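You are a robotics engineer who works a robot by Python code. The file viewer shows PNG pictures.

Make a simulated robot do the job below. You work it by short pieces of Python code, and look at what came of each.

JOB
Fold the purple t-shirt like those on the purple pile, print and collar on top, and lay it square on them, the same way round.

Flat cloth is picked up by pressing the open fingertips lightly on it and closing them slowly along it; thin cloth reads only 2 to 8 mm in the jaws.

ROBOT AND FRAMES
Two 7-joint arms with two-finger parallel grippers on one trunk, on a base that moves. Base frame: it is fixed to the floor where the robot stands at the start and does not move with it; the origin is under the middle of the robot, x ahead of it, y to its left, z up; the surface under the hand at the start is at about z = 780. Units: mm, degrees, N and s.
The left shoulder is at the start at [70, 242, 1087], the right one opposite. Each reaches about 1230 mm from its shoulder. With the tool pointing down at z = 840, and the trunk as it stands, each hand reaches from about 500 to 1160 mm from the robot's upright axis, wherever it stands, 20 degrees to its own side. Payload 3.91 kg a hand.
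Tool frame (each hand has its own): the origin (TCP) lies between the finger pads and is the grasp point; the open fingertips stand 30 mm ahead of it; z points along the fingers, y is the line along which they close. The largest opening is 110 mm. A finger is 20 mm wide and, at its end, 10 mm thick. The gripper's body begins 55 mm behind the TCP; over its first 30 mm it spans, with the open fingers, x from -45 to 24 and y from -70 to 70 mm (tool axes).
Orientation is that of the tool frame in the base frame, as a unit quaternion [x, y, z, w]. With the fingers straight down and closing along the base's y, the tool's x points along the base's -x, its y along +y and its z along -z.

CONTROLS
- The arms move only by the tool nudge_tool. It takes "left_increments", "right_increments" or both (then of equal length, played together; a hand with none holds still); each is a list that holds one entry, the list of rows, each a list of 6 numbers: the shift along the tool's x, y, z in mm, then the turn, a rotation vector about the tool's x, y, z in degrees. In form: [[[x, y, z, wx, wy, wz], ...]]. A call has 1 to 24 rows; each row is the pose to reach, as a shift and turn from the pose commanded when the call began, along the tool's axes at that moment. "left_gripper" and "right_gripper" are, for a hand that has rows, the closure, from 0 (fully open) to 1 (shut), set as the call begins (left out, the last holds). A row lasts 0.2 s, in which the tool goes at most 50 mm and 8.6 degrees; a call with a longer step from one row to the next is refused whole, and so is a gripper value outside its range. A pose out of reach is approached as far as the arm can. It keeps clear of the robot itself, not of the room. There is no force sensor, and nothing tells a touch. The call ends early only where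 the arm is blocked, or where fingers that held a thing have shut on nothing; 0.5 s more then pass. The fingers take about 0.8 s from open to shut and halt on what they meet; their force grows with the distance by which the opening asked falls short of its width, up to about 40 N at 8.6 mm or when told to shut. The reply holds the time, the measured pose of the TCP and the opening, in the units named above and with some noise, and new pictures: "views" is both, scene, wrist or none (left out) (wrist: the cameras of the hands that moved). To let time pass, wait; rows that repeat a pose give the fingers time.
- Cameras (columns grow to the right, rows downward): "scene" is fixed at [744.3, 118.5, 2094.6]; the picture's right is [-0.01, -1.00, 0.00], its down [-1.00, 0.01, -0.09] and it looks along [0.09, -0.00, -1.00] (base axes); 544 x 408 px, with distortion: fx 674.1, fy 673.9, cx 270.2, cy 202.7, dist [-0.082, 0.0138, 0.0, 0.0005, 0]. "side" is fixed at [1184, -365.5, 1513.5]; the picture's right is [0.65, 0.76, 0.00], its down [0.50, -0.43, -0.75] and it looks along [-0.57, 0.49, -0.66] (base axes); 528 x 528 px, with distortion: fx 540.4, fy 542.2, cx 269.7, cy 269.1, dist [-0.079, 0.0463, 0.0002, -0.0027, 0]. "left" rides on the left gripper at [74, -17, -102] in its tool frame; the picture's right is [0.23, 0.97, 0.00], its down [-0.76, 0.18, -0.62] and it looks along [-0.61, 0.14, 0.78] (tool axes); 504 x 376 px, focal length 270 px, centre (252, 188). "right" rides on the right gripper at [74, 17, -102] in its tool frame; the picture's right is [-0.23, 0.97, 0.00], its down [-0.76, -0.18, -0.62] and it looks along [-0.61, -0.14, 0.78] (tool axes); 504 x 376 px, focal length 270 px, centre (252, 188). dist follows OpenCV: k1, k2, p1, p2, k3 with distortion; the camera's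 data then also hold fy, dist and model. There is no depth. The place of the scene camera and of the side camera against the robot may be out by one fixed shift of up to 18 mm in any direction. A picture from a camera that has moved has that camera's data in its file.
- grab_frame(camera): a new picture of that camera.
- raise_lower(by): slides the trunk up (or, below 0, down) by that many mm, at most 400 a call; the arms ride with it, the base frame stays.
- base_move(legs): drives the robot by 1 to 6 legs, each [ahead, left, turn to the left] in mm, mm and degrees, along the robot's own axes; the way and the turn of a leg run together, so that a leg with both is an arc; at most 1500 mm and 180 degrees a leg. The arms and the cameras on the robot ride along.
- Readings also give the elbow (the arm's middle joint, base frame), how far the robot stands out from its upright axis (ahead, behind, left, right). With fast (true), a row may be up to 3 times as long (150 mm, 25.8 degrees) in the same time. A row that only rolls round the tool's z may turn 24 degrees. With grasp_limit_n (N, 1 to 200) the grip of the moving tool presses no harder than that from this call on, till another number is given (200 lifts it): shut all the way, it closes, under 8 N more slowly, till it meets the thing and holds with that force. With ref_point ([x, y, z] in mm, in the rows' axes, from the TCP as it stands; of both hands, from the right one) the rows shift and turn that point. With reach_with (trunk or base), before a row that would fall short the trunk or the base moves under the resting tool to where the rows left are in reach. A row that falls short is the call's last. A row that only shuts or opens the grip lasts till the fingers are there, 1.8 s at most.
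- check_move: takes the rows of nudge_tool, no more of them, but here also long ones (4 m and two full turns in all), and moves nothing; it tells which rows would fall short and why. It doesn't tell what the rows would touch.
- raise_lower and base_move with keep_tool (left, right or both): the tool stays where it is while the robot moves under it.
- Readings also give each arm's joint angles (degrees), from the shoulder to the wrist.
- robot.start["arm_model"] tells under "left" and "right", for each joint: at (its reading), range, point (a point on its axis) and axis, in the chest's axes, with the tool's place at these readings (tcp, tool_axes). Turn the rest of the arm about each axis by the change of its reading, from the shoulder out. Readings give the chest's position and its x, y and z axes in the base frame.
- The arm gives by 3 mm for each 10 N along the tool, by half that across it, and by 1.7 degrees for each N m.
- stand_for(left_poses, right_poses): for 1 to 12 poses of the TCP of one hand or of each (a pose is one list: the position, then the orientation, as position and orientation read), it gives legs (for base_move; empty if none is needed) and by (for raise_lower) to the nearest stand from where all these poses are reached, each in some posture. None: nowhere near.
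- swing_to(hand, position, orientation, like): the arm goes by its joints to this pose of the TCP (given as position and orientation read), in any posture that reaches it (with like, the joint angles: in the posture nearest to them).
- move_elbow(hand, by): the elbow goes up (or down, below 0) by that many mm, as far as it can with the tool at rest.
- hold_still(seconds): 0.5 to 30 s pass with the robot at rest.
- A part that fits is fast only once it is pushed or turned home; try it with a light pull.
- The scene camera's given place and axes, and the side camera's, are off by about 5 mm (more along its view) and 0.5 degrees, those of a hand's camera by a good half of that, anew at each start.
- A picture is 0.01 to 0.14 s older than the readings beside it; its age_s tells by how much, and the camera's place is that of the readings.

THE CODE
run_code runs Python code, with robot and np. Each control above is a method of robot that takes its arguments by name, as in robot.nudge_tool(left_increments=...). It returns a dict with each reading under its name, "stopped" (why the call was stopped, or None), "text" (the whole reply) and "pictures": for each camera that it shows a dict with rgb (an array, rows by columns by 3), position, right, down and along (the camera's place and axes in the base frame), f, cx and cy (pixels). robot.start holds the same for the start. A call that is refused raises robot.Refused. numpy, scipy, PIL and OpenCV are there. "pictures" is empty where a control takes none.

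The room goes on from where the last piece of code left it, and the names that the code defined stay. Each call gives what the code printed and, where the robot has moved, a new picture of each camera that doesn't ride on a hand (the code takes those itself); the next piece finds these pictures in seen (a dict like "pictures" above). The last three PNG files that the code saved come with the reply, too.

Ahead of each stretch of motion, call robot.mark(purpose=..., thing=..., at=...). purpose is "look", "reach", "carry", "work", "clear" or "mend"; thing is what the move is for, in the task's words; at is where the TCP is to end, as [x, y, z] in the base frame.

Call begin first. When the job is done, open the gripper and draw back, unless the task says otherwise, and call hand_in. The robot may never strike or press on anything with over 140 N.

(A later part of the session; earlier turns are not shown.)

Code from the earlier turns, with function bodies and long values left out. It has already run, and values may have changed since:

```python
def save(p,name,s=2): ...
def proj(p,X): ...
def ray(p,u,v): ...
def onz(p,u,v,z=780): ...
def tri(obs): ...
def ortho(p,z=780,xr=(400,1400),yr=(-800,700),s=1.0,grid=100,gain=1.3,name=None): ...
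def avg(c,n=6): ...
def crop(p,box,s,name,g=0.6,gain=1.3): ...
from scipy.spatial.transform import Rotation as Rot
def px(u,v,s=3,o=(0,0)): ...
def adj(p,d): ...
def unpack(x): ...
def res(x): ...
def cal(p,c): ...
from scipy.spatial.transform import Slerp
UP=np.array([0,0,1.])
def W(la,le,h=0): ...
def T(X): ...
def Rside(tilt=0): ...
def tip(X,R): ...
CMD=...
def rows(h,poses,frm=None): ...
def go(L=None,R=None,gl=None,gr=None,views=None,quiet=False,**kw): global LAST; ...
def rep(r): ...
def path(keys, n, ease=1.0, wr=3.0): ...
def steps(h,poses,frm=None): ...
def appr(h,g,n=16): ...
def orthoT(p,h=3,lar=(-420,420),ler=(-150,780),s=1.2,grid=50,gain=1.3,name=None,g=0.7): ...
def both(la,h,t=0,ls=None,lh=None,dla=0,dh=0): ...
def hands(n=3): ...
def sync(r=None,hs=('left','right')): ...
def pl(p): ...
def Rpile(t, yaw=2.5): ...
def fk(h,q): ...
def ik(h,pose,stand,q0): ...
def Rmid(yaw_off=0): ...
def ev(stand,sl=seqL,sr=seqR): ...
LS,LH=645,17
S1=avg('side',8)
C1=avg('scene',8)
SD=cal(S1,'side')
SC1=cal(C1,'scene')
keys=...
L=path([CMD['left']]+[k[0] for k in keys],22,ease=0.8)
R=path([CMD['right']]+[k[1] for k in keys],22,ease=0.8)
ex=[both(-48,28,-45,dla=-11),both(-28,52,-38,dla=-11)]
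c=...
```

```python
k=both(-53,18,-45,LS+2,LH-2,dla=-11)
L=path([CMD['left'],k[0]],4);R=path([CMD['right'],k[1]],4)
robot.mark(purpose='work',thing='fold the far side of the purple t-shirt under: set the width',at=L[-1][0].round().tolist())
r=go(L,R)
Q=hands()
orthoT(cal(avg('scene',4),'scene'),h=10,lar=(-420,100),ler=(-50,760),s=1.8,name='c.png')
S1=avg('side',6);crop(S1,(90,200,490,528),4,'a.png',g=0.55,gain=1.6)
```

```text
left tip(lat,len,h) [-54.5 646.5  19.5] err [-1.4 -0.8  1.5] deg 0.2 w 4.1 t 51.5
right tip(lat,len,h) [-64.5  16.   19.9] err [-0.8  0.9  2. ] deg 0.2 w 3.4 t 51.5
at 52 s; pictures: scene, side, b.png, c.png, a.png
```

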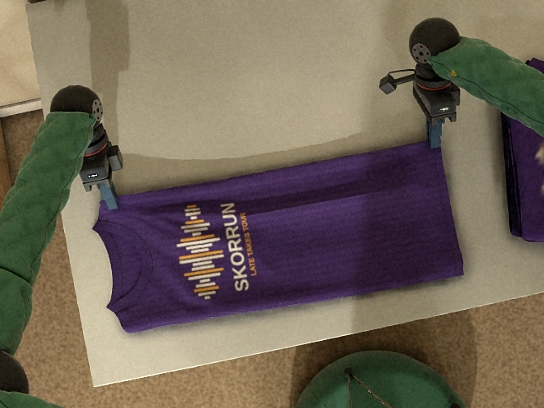

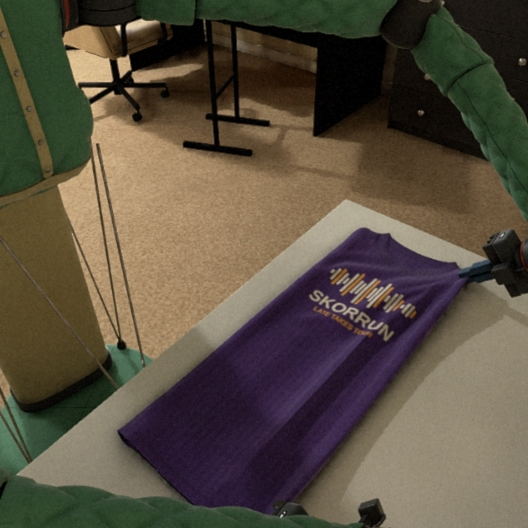

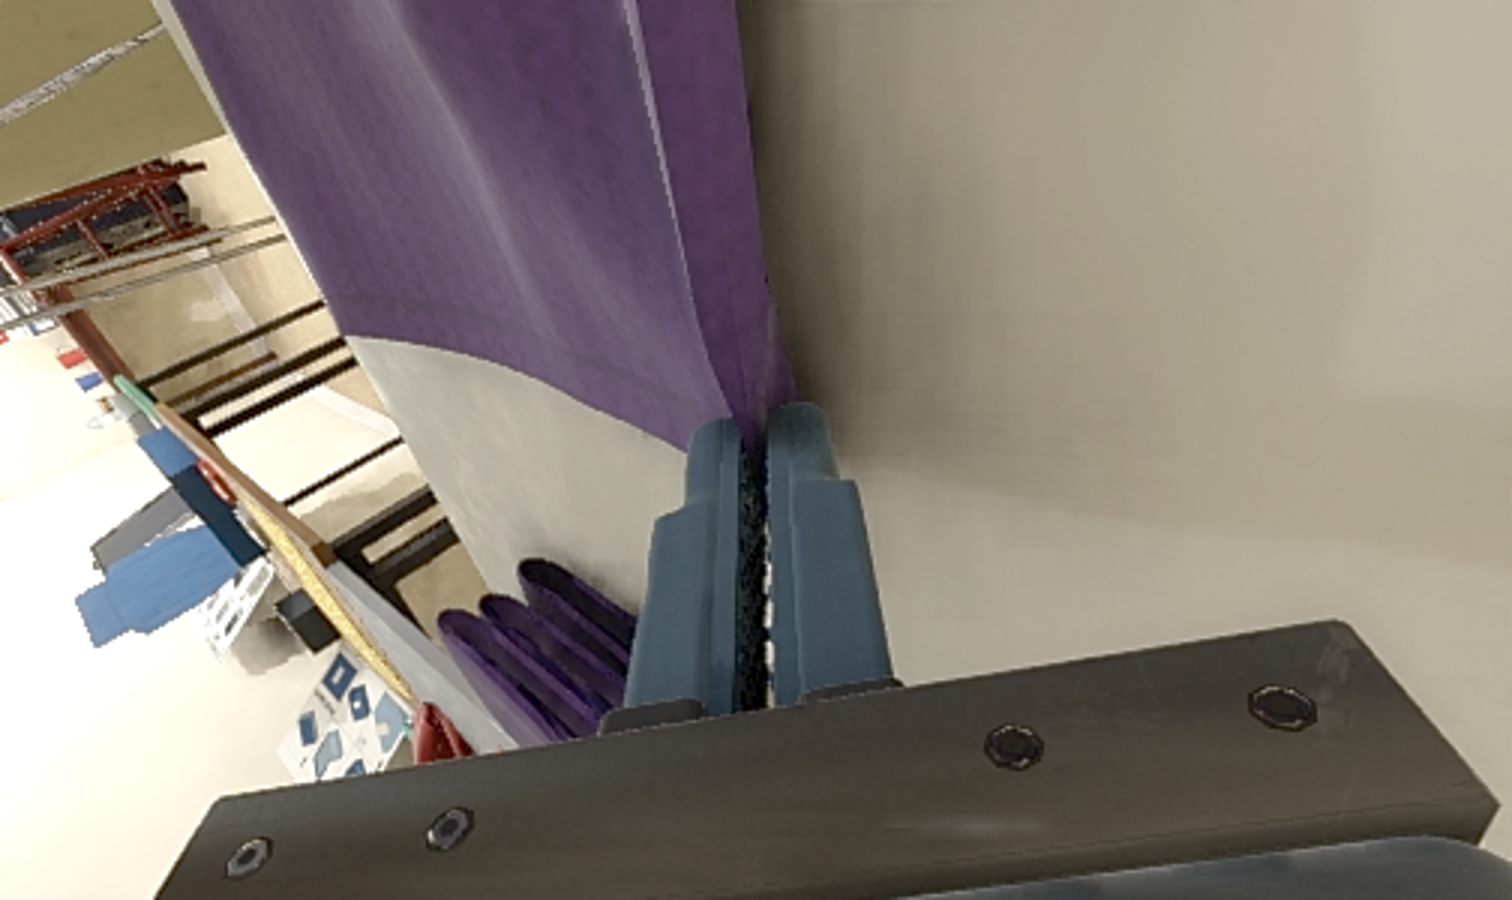

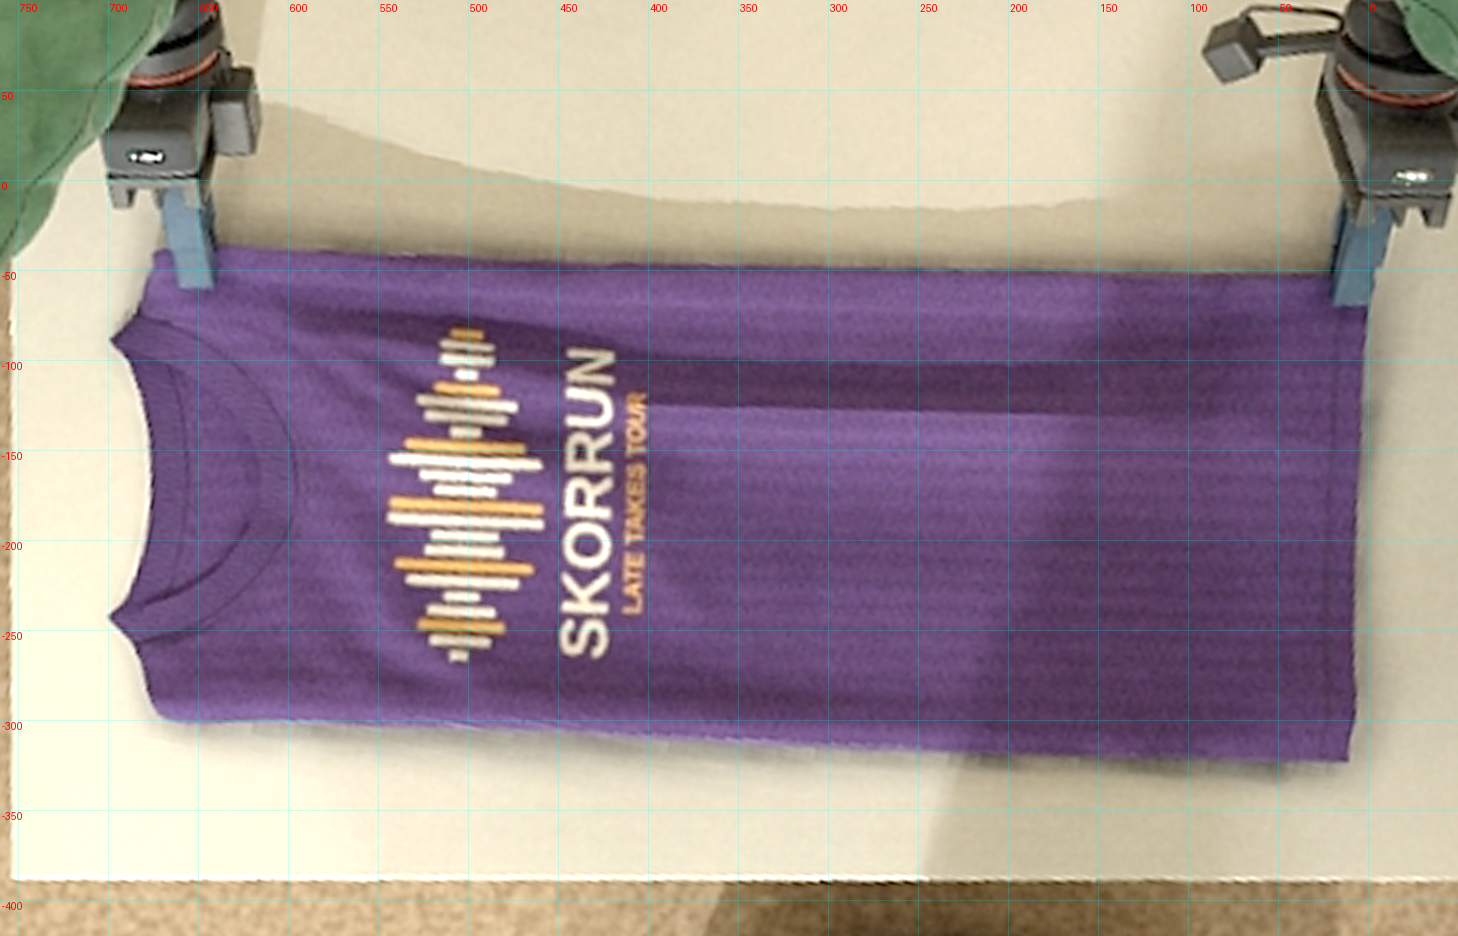

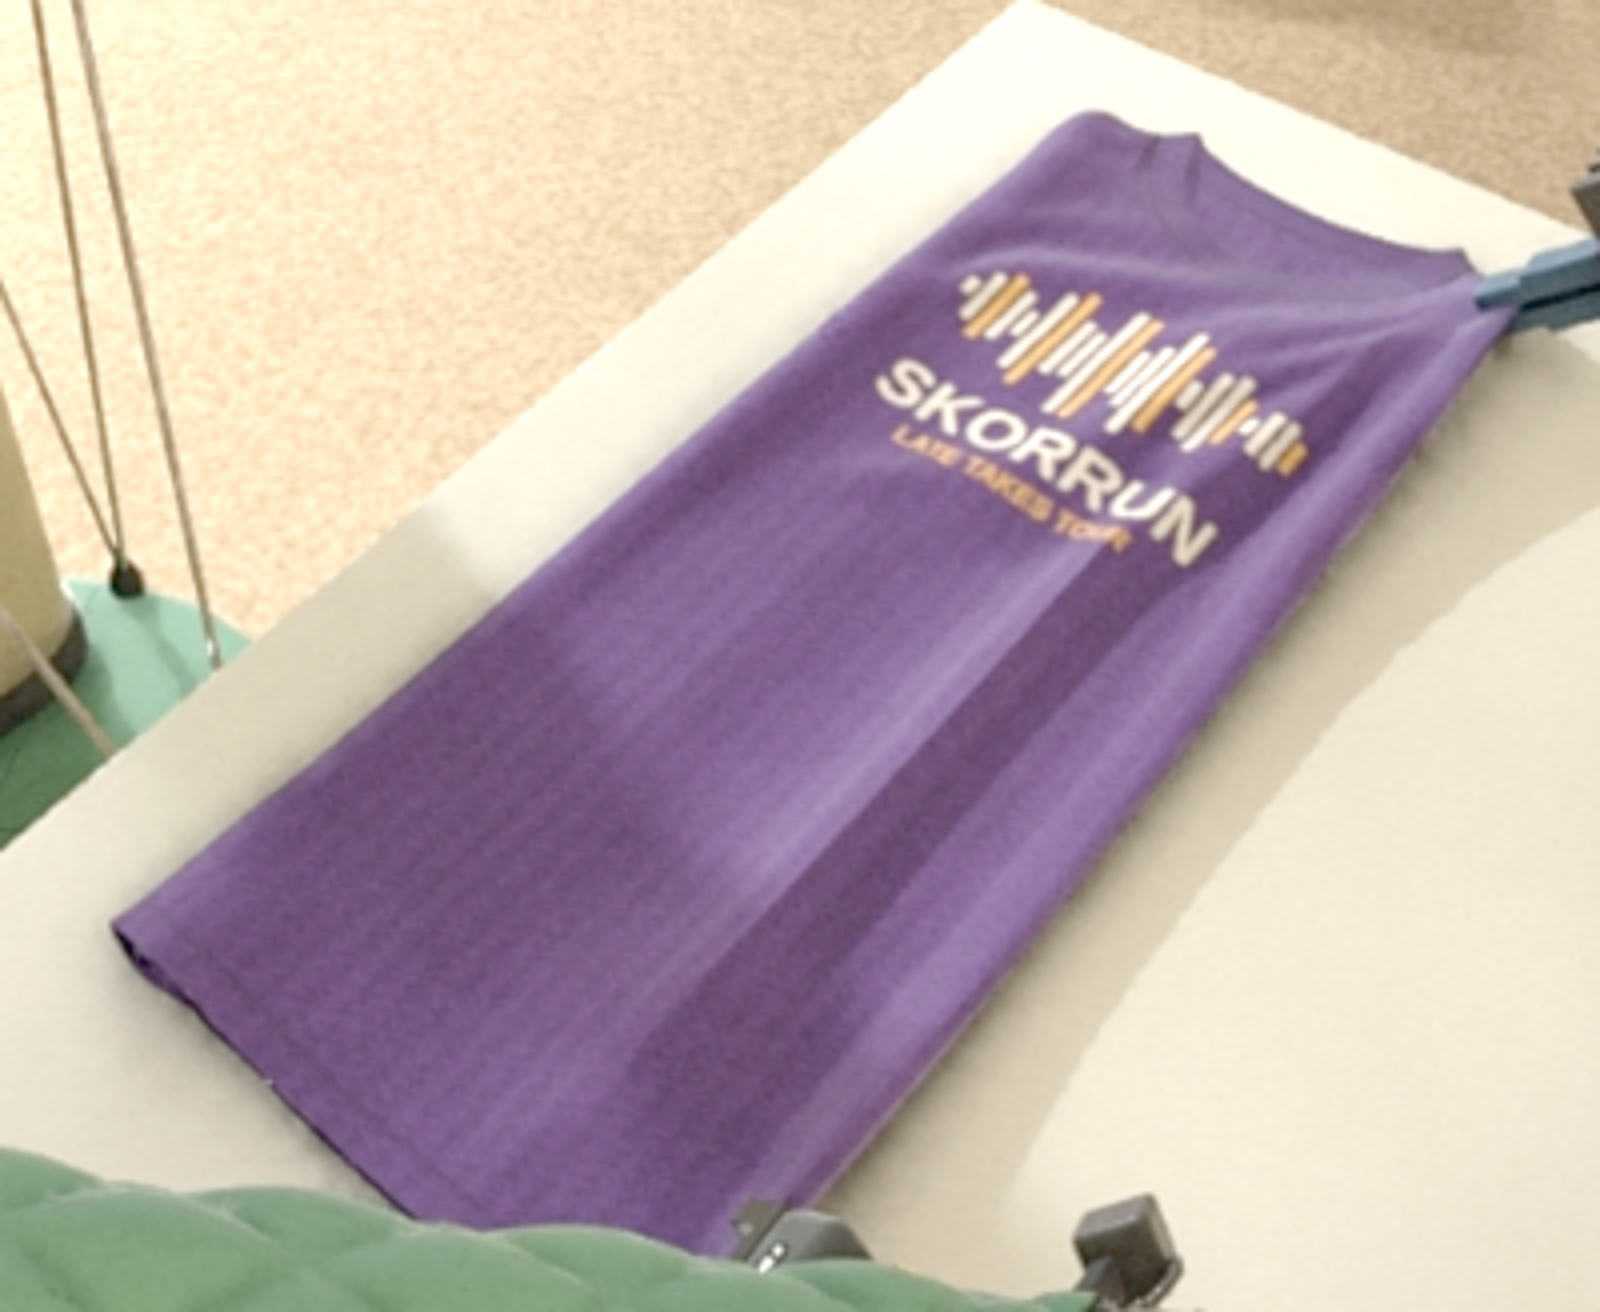

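```python
keys=[both(-33,27,-45,LS+2,LH-2,dla=-11),both(-15,52,-37,LS+2,LH-2,dla=-11),both(-25,95,-18,LS,LH,dla=-11)]
L=path([CMD['left']]+[k[0] for k in keys],8);R=path([CMD['right']]+[k[1] for k in keys],8)
print(steps('left',L),steps('right',R))
c=robot.check_move(left_increments=[rows('left',L)],right_increments=[rows('right',R)]);print(c['text'])
if 'every row is in reach' in c['text']:
    robot.mark(purpose='clear',thing='let go of the far fold of the purple t-shirt',at=keys[-1][0][0].round().tolist())
    r=go([CMD['left']],[CMD['right']],gl=0.77,gr=0.77,grasp_limit_n=200)
    r=go(L,R)
    Q=hands()
    orthoT(cal(avg('scene',4),'scene'),h=10,lar=(-420,100),ler=(-50,760),s=1.8,name='c.png')
    S1=avg('side',6);crop(S1,(90,200,490,528),4,'a.png',g=0.55,gain=1.6)
```

```text
(np.float64(20.0), np.float64(7.0)) (np.float64(20.0), np.float64(7.0))
every row is in reach
left tip(lat,len,h) [-54.6 646.3  19.6] err [-1.5 -1.   1.6] deg 0.2 w 25.2 t 52.2
right tip(lat,len,h) [-64.6  15.7  20.5] err [-0.8  0.6  2.5] deg 0.1 w 25.5 t 52.2
left tip(lat,len,h) [-26.6 644.5  96.9] err [-1.4 -0.8  1.9] deg 0.4 w 25.2 t 55.1
right tip(lat,len,h) [-37.2  17.   97.7] err [-1.2 -0.1  2.7] deg 0.3 w 25.5 t 55.1
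at 55 s; pictures: scene, side, b.png, c.png, a.png
```

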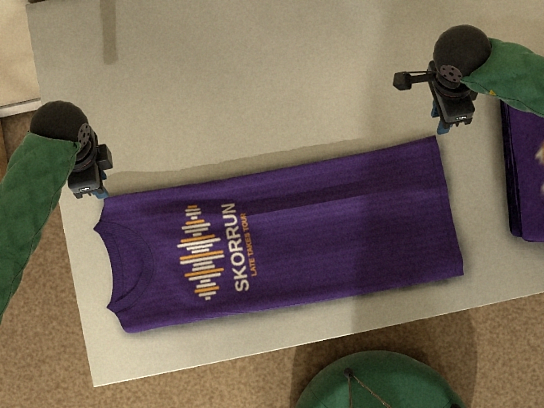

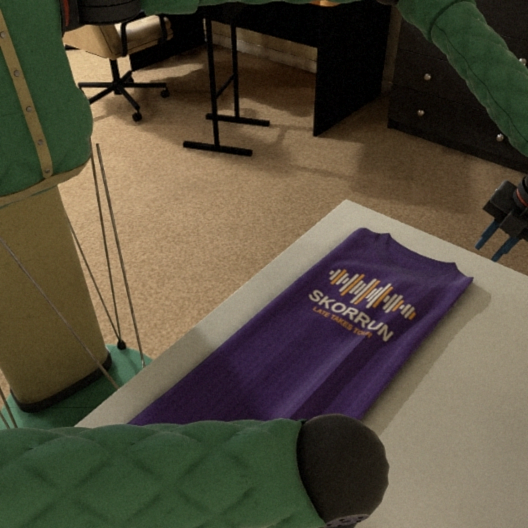

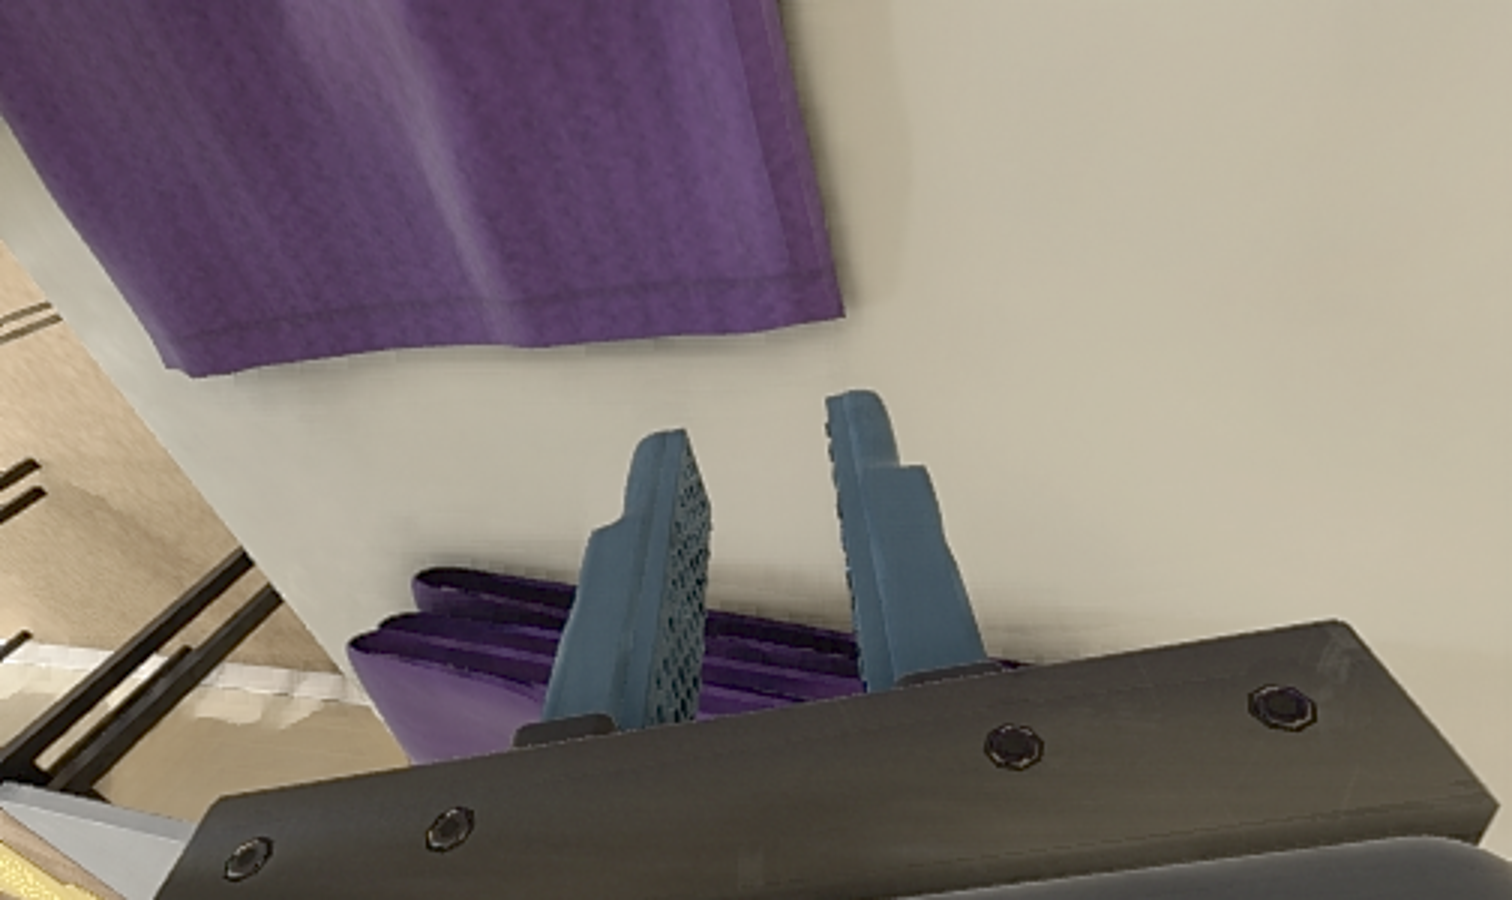

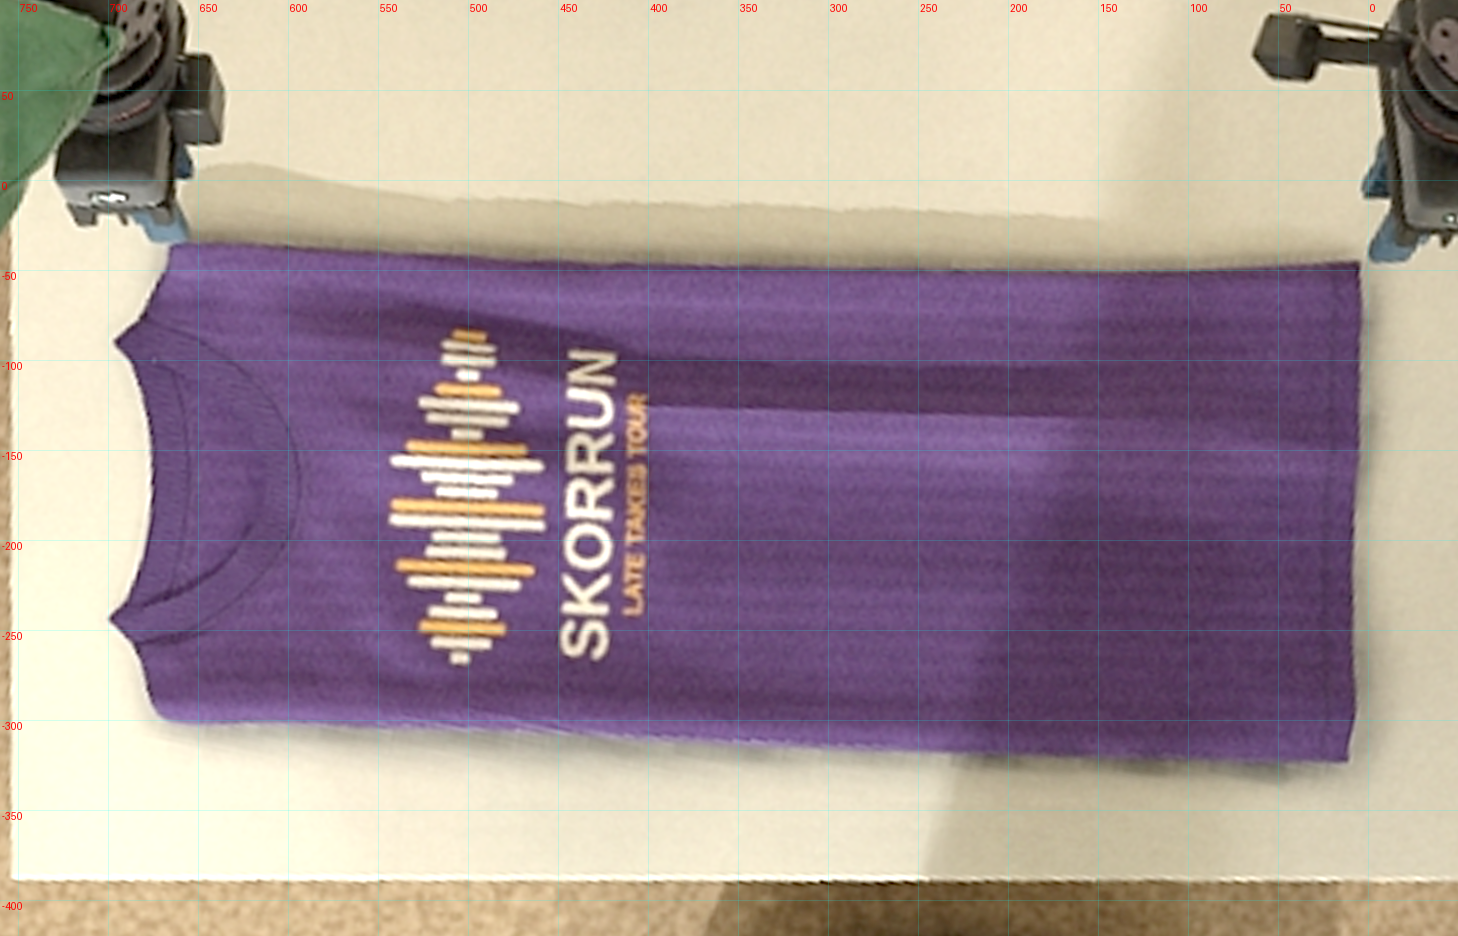

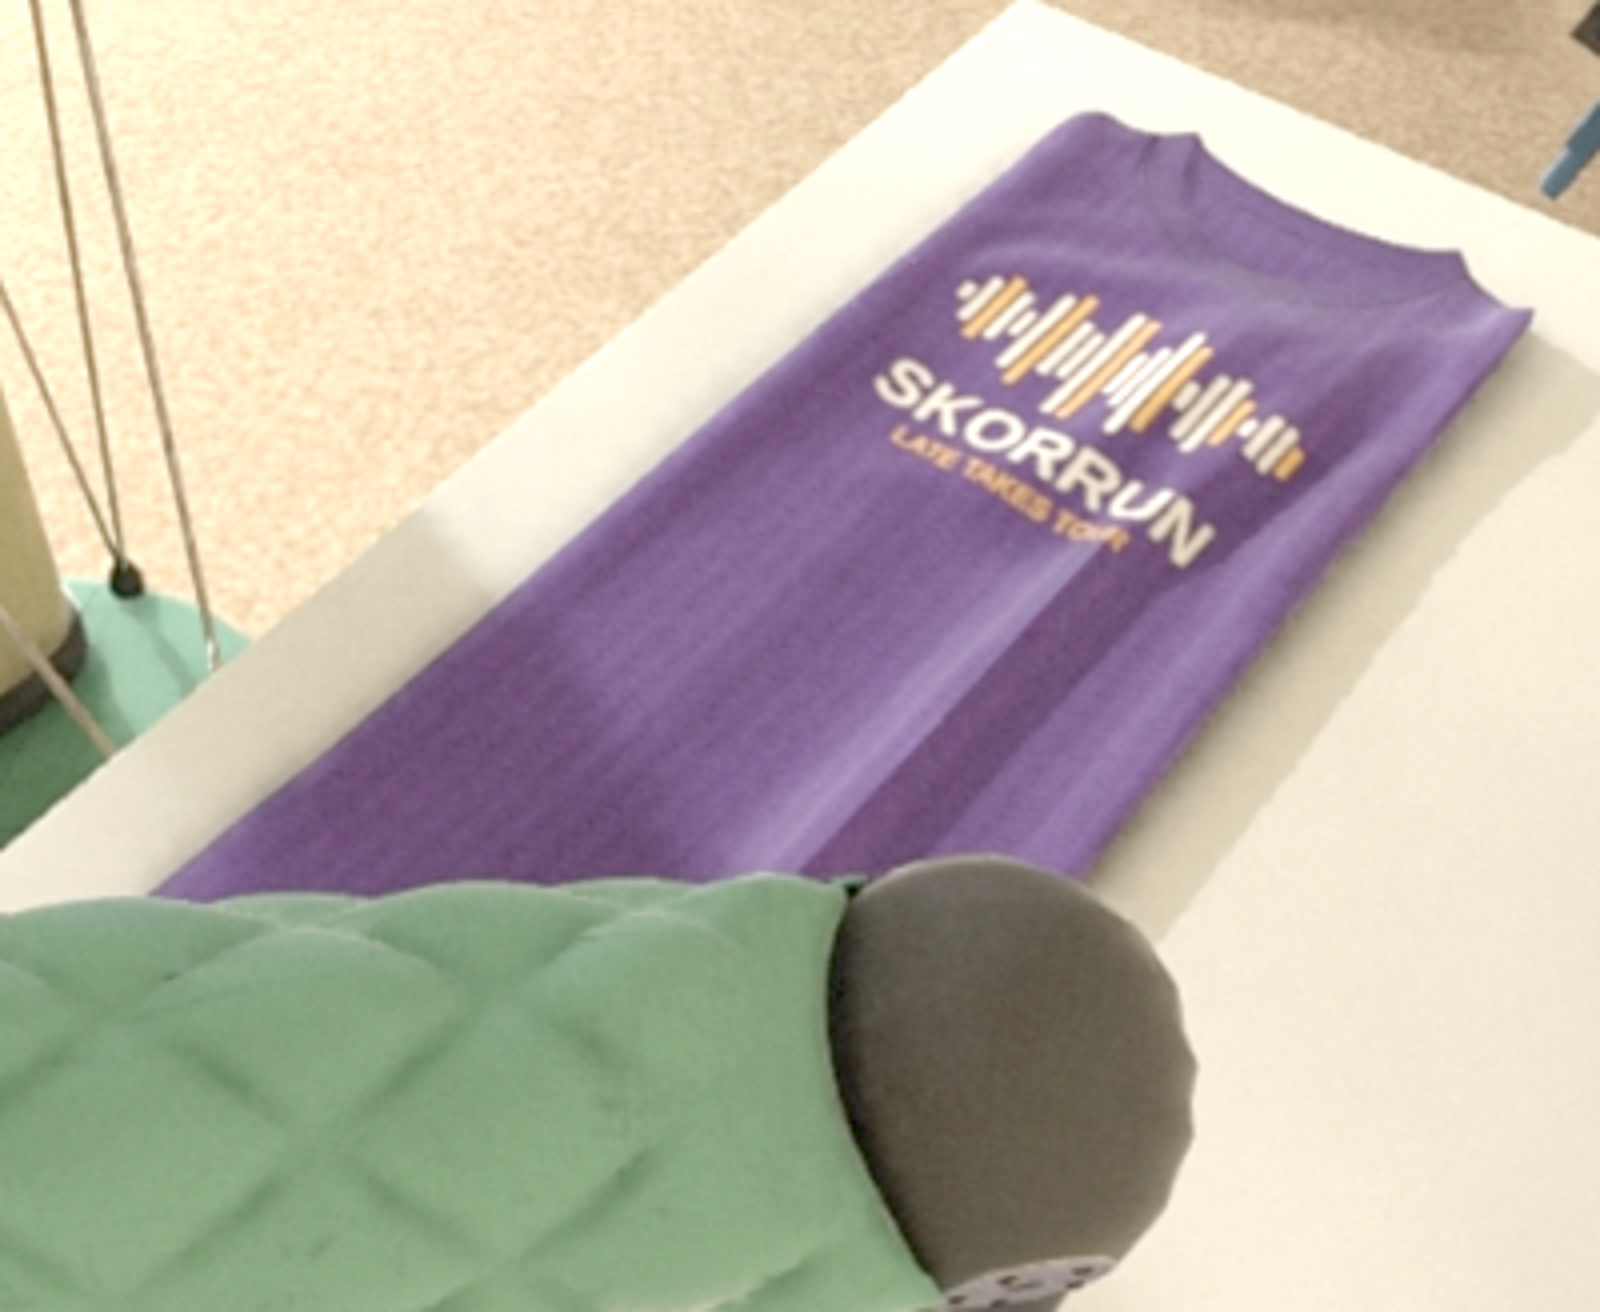

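```python
YAW0=100.96-1.4
def frame(yaw):
    a=np.radians(yaw);return np.array([np.cos(a),np.sin(a),0]),np.array([-np.sin(a),np.cos(a),0])
def pair(c,yaw,t=0,half=109,dz=(0,0)):
    e,n=frame(yaw);R=Rpile(t,yaw);c=np.asarray(c,float)
    return tip(c+half*n+UP*dz[0],R),tip(c-half*n+UP*dz[1],R)
MID=lambda h: W(-179,338.5,h)
g=pair(MID(36),YAW0)
def appr2(h,g,n):
    p0,R0=CMD[h]; mid=p0*0.3+g[0]*0.7; mid[2]=p0[2]-5
    Rm=Slerp([0,1],Rot.concatenate([R0,g[1]]))(0.69)
    return path([CMD[h],(mid,Rm),g],n)
L=appr2('left',g[0],18);R=appr2('right',g[1],18);print(steps('left',L),steps('right',R))
c=robot.check_move(left_increments=[rows('left',L)],right_increments=[rows('right',R)]);print(c['text'])
fut=[g,pair(MID(2),YAW0),pair(MID(200),YAW0),pair(MID(415),YAW0),pair([900,-170,1195],50),pair([1130,-480,1195],2.6),pair([960,-487,1010],2.6,25),pair([790,-495,860],2.6,45),pair([745,-497,895],2.6,35)]
c2=robot.check_move(left_increments=[rows('left',[f[0] for f in fut])],right_increments=[rows('right',[f[1] for f in fut])]);print(c2['text'])
ev((190,-199,0,200),[f[0] for f in fut],[f[1] for f in fut])
```

```text
(np.float64(34.1), np.float64(7.6)) (np.float64(27.0), np.float64(7.7))
every row is in reach
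every row is in reach
stand (190, -199, 0, 200)
  left [133 76 82] [131 74 81] [140 84 82] [139 93 81] [119 88 36] [51 92 -36] [97 83 3] [113 102 15] [118 105 18]
  right [75 79 -109] [73 79 -110] [81 84 -106] [80 87 -108] [94 89 -76] [69 94 -66] [113 65 -42] [131 51 -19] [137 54 -21]
at 55 s; pictures: scene, side
```

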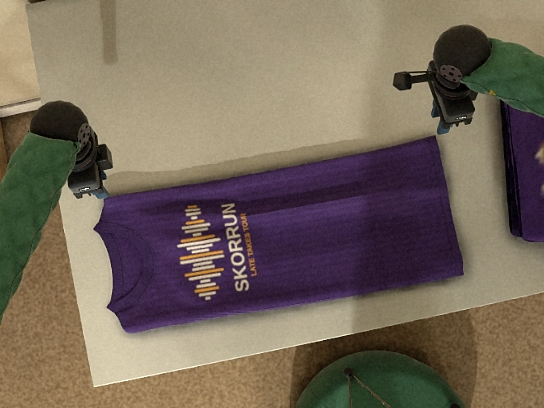

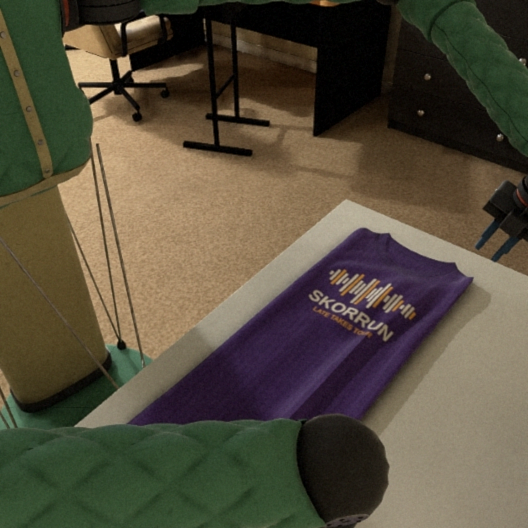

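```python
robot.mark(purpose='reach',thing='purple t-shirt: both edges at half length',at=pair(MID(2),YAW0)[0][0].round().tolist())
r=go(L,R,gl=0.43,gr=0.43)
Q=hands()
S1=avg('side',4);crop(S1,(90,100,490,528),3,'c.png',g=0.55,gain=1.6)
```

```text
left tip(lat,len,h) [-289.1  340.7   38. ] err [-1.  -0.6  2. ] deg 0.3 w 63.2 t 59.4
right tip(lat,len,h) [-70.8 336.2  39. ] err [-0.8  0.3  3. ] deg 0.3 w 62.6 t 59.4
at 59 s; pictures: scene, side, a.png, b.png, c.png
```

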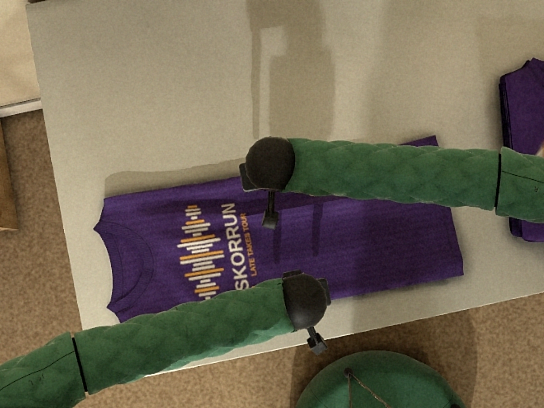

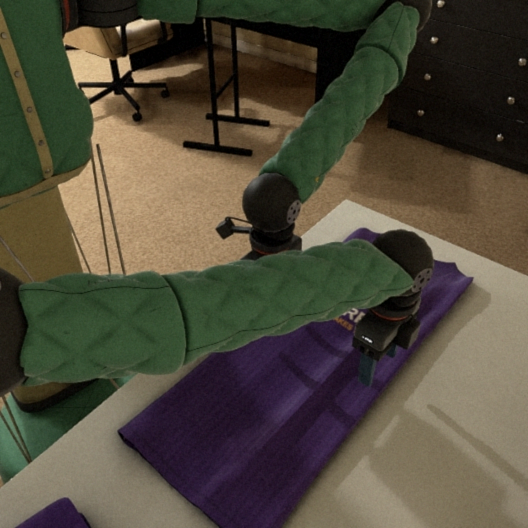

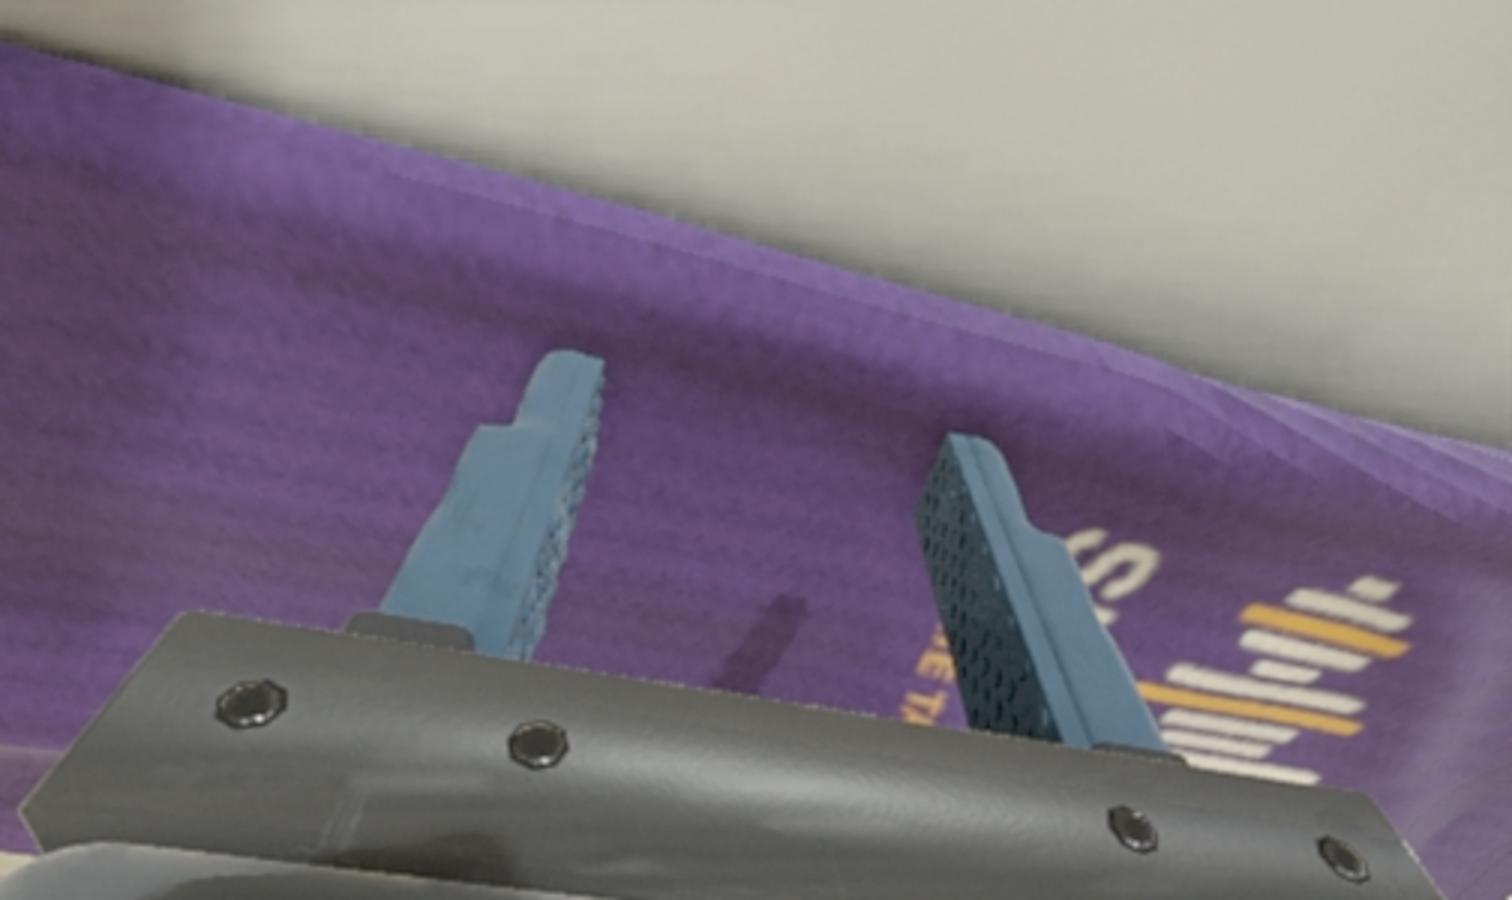

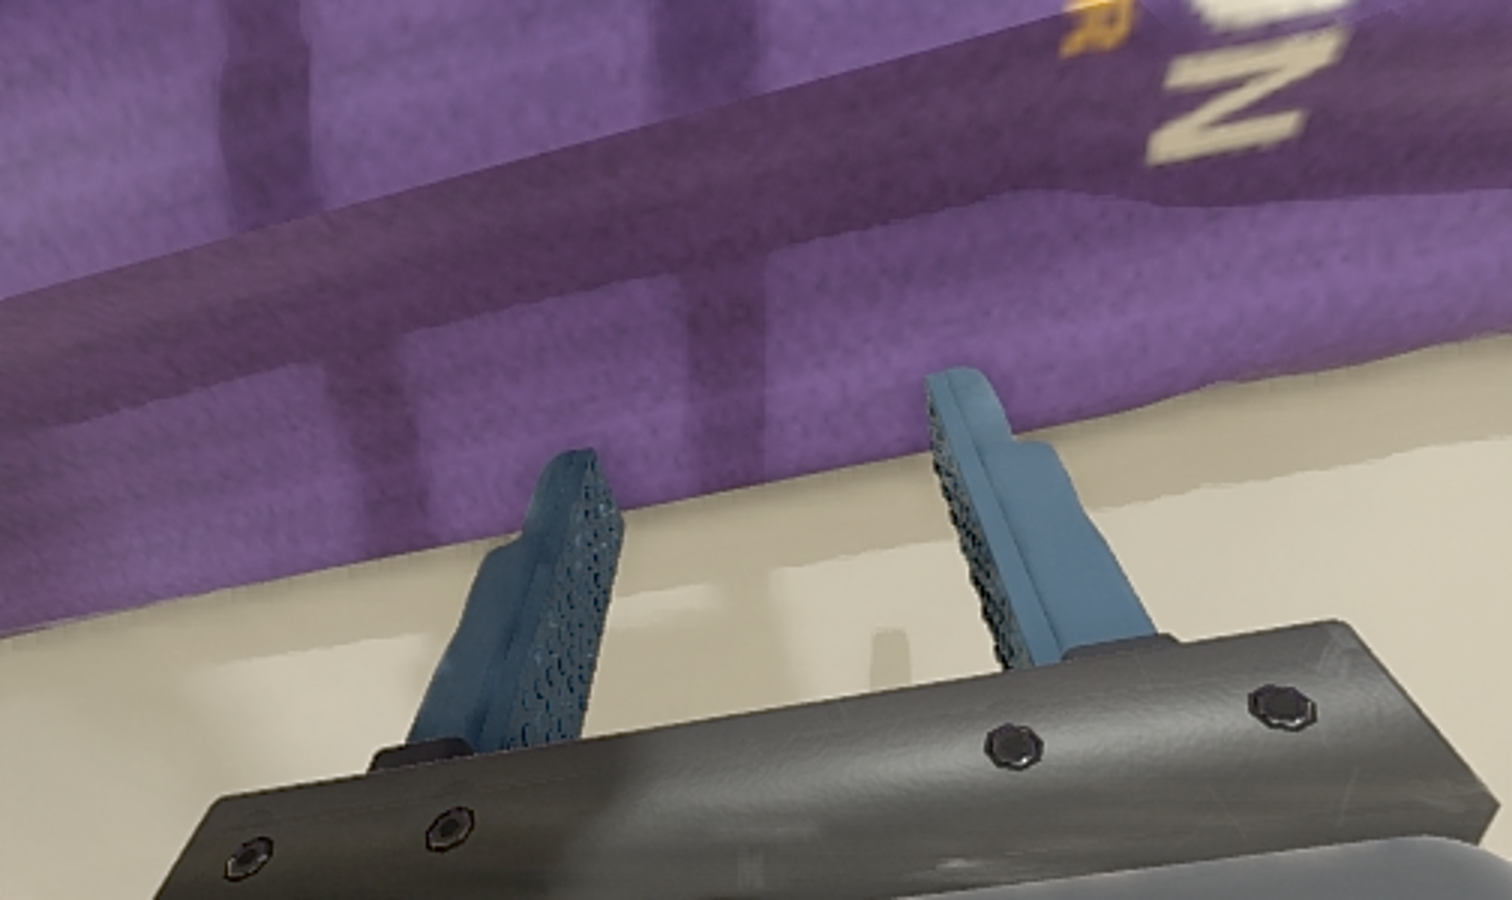

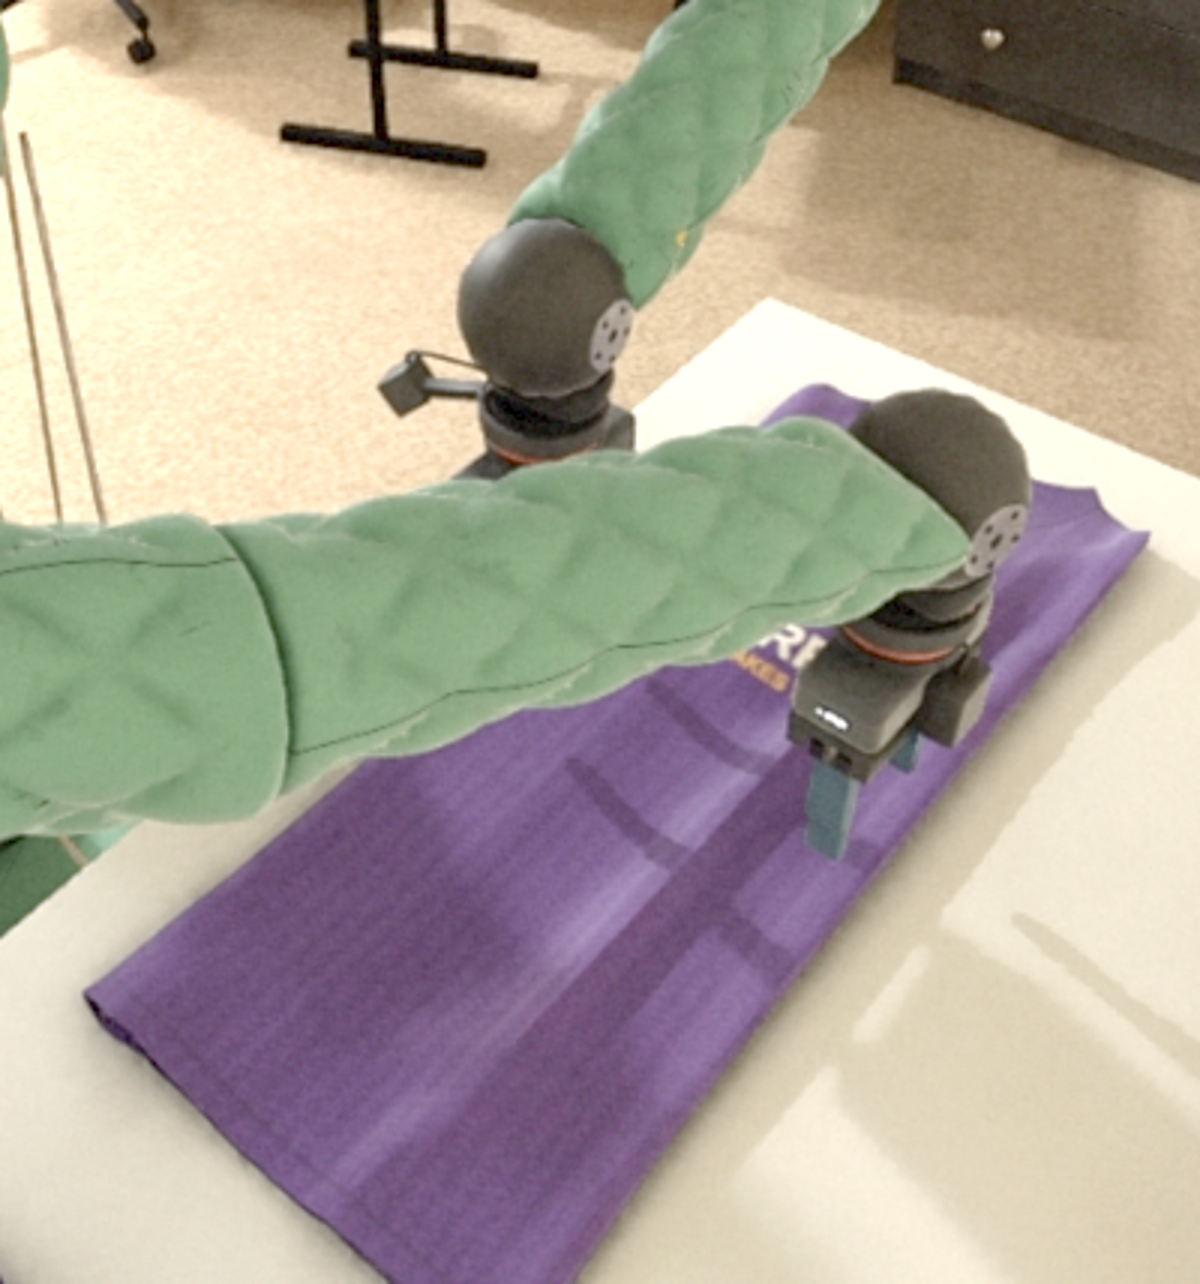

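```python
seq=[pair(MID(h),YAW0,dz=(0,-0.8)) for h in(29,20,12,6,3)]
r=go([s[0] for s in seq],[s[1] for s in seq])
s=pair(MID(0),YAW0,dz=(0,-0.8)); r=go([s[0]],[s[1]])
Q=hands()
```

```text
left tip(lat,len,h) [-289.7  340.7    5.8] err [-1.6 -0.7  2.8] deg 0.3 w 63.2 t 60.7
right tip(lat,len,h) [-71.5 336.2   5.9] err [-1.5  0.2  3.7] deg 0.3 w 62.6 t 60.7
left tip(lat,len,h) [-289.7  340.6    4.5] err [-1.6 -0.8  4.5] deg 0.3 w 63.2 t 61.4
right tip(lat,len,h) [-71.2 336.4   4.7] err [-1.3  0.4  5.5] deg 0.3 w 62.2 t 61.4
at 61 s; pictures: scene, side, a.png, b.png
```

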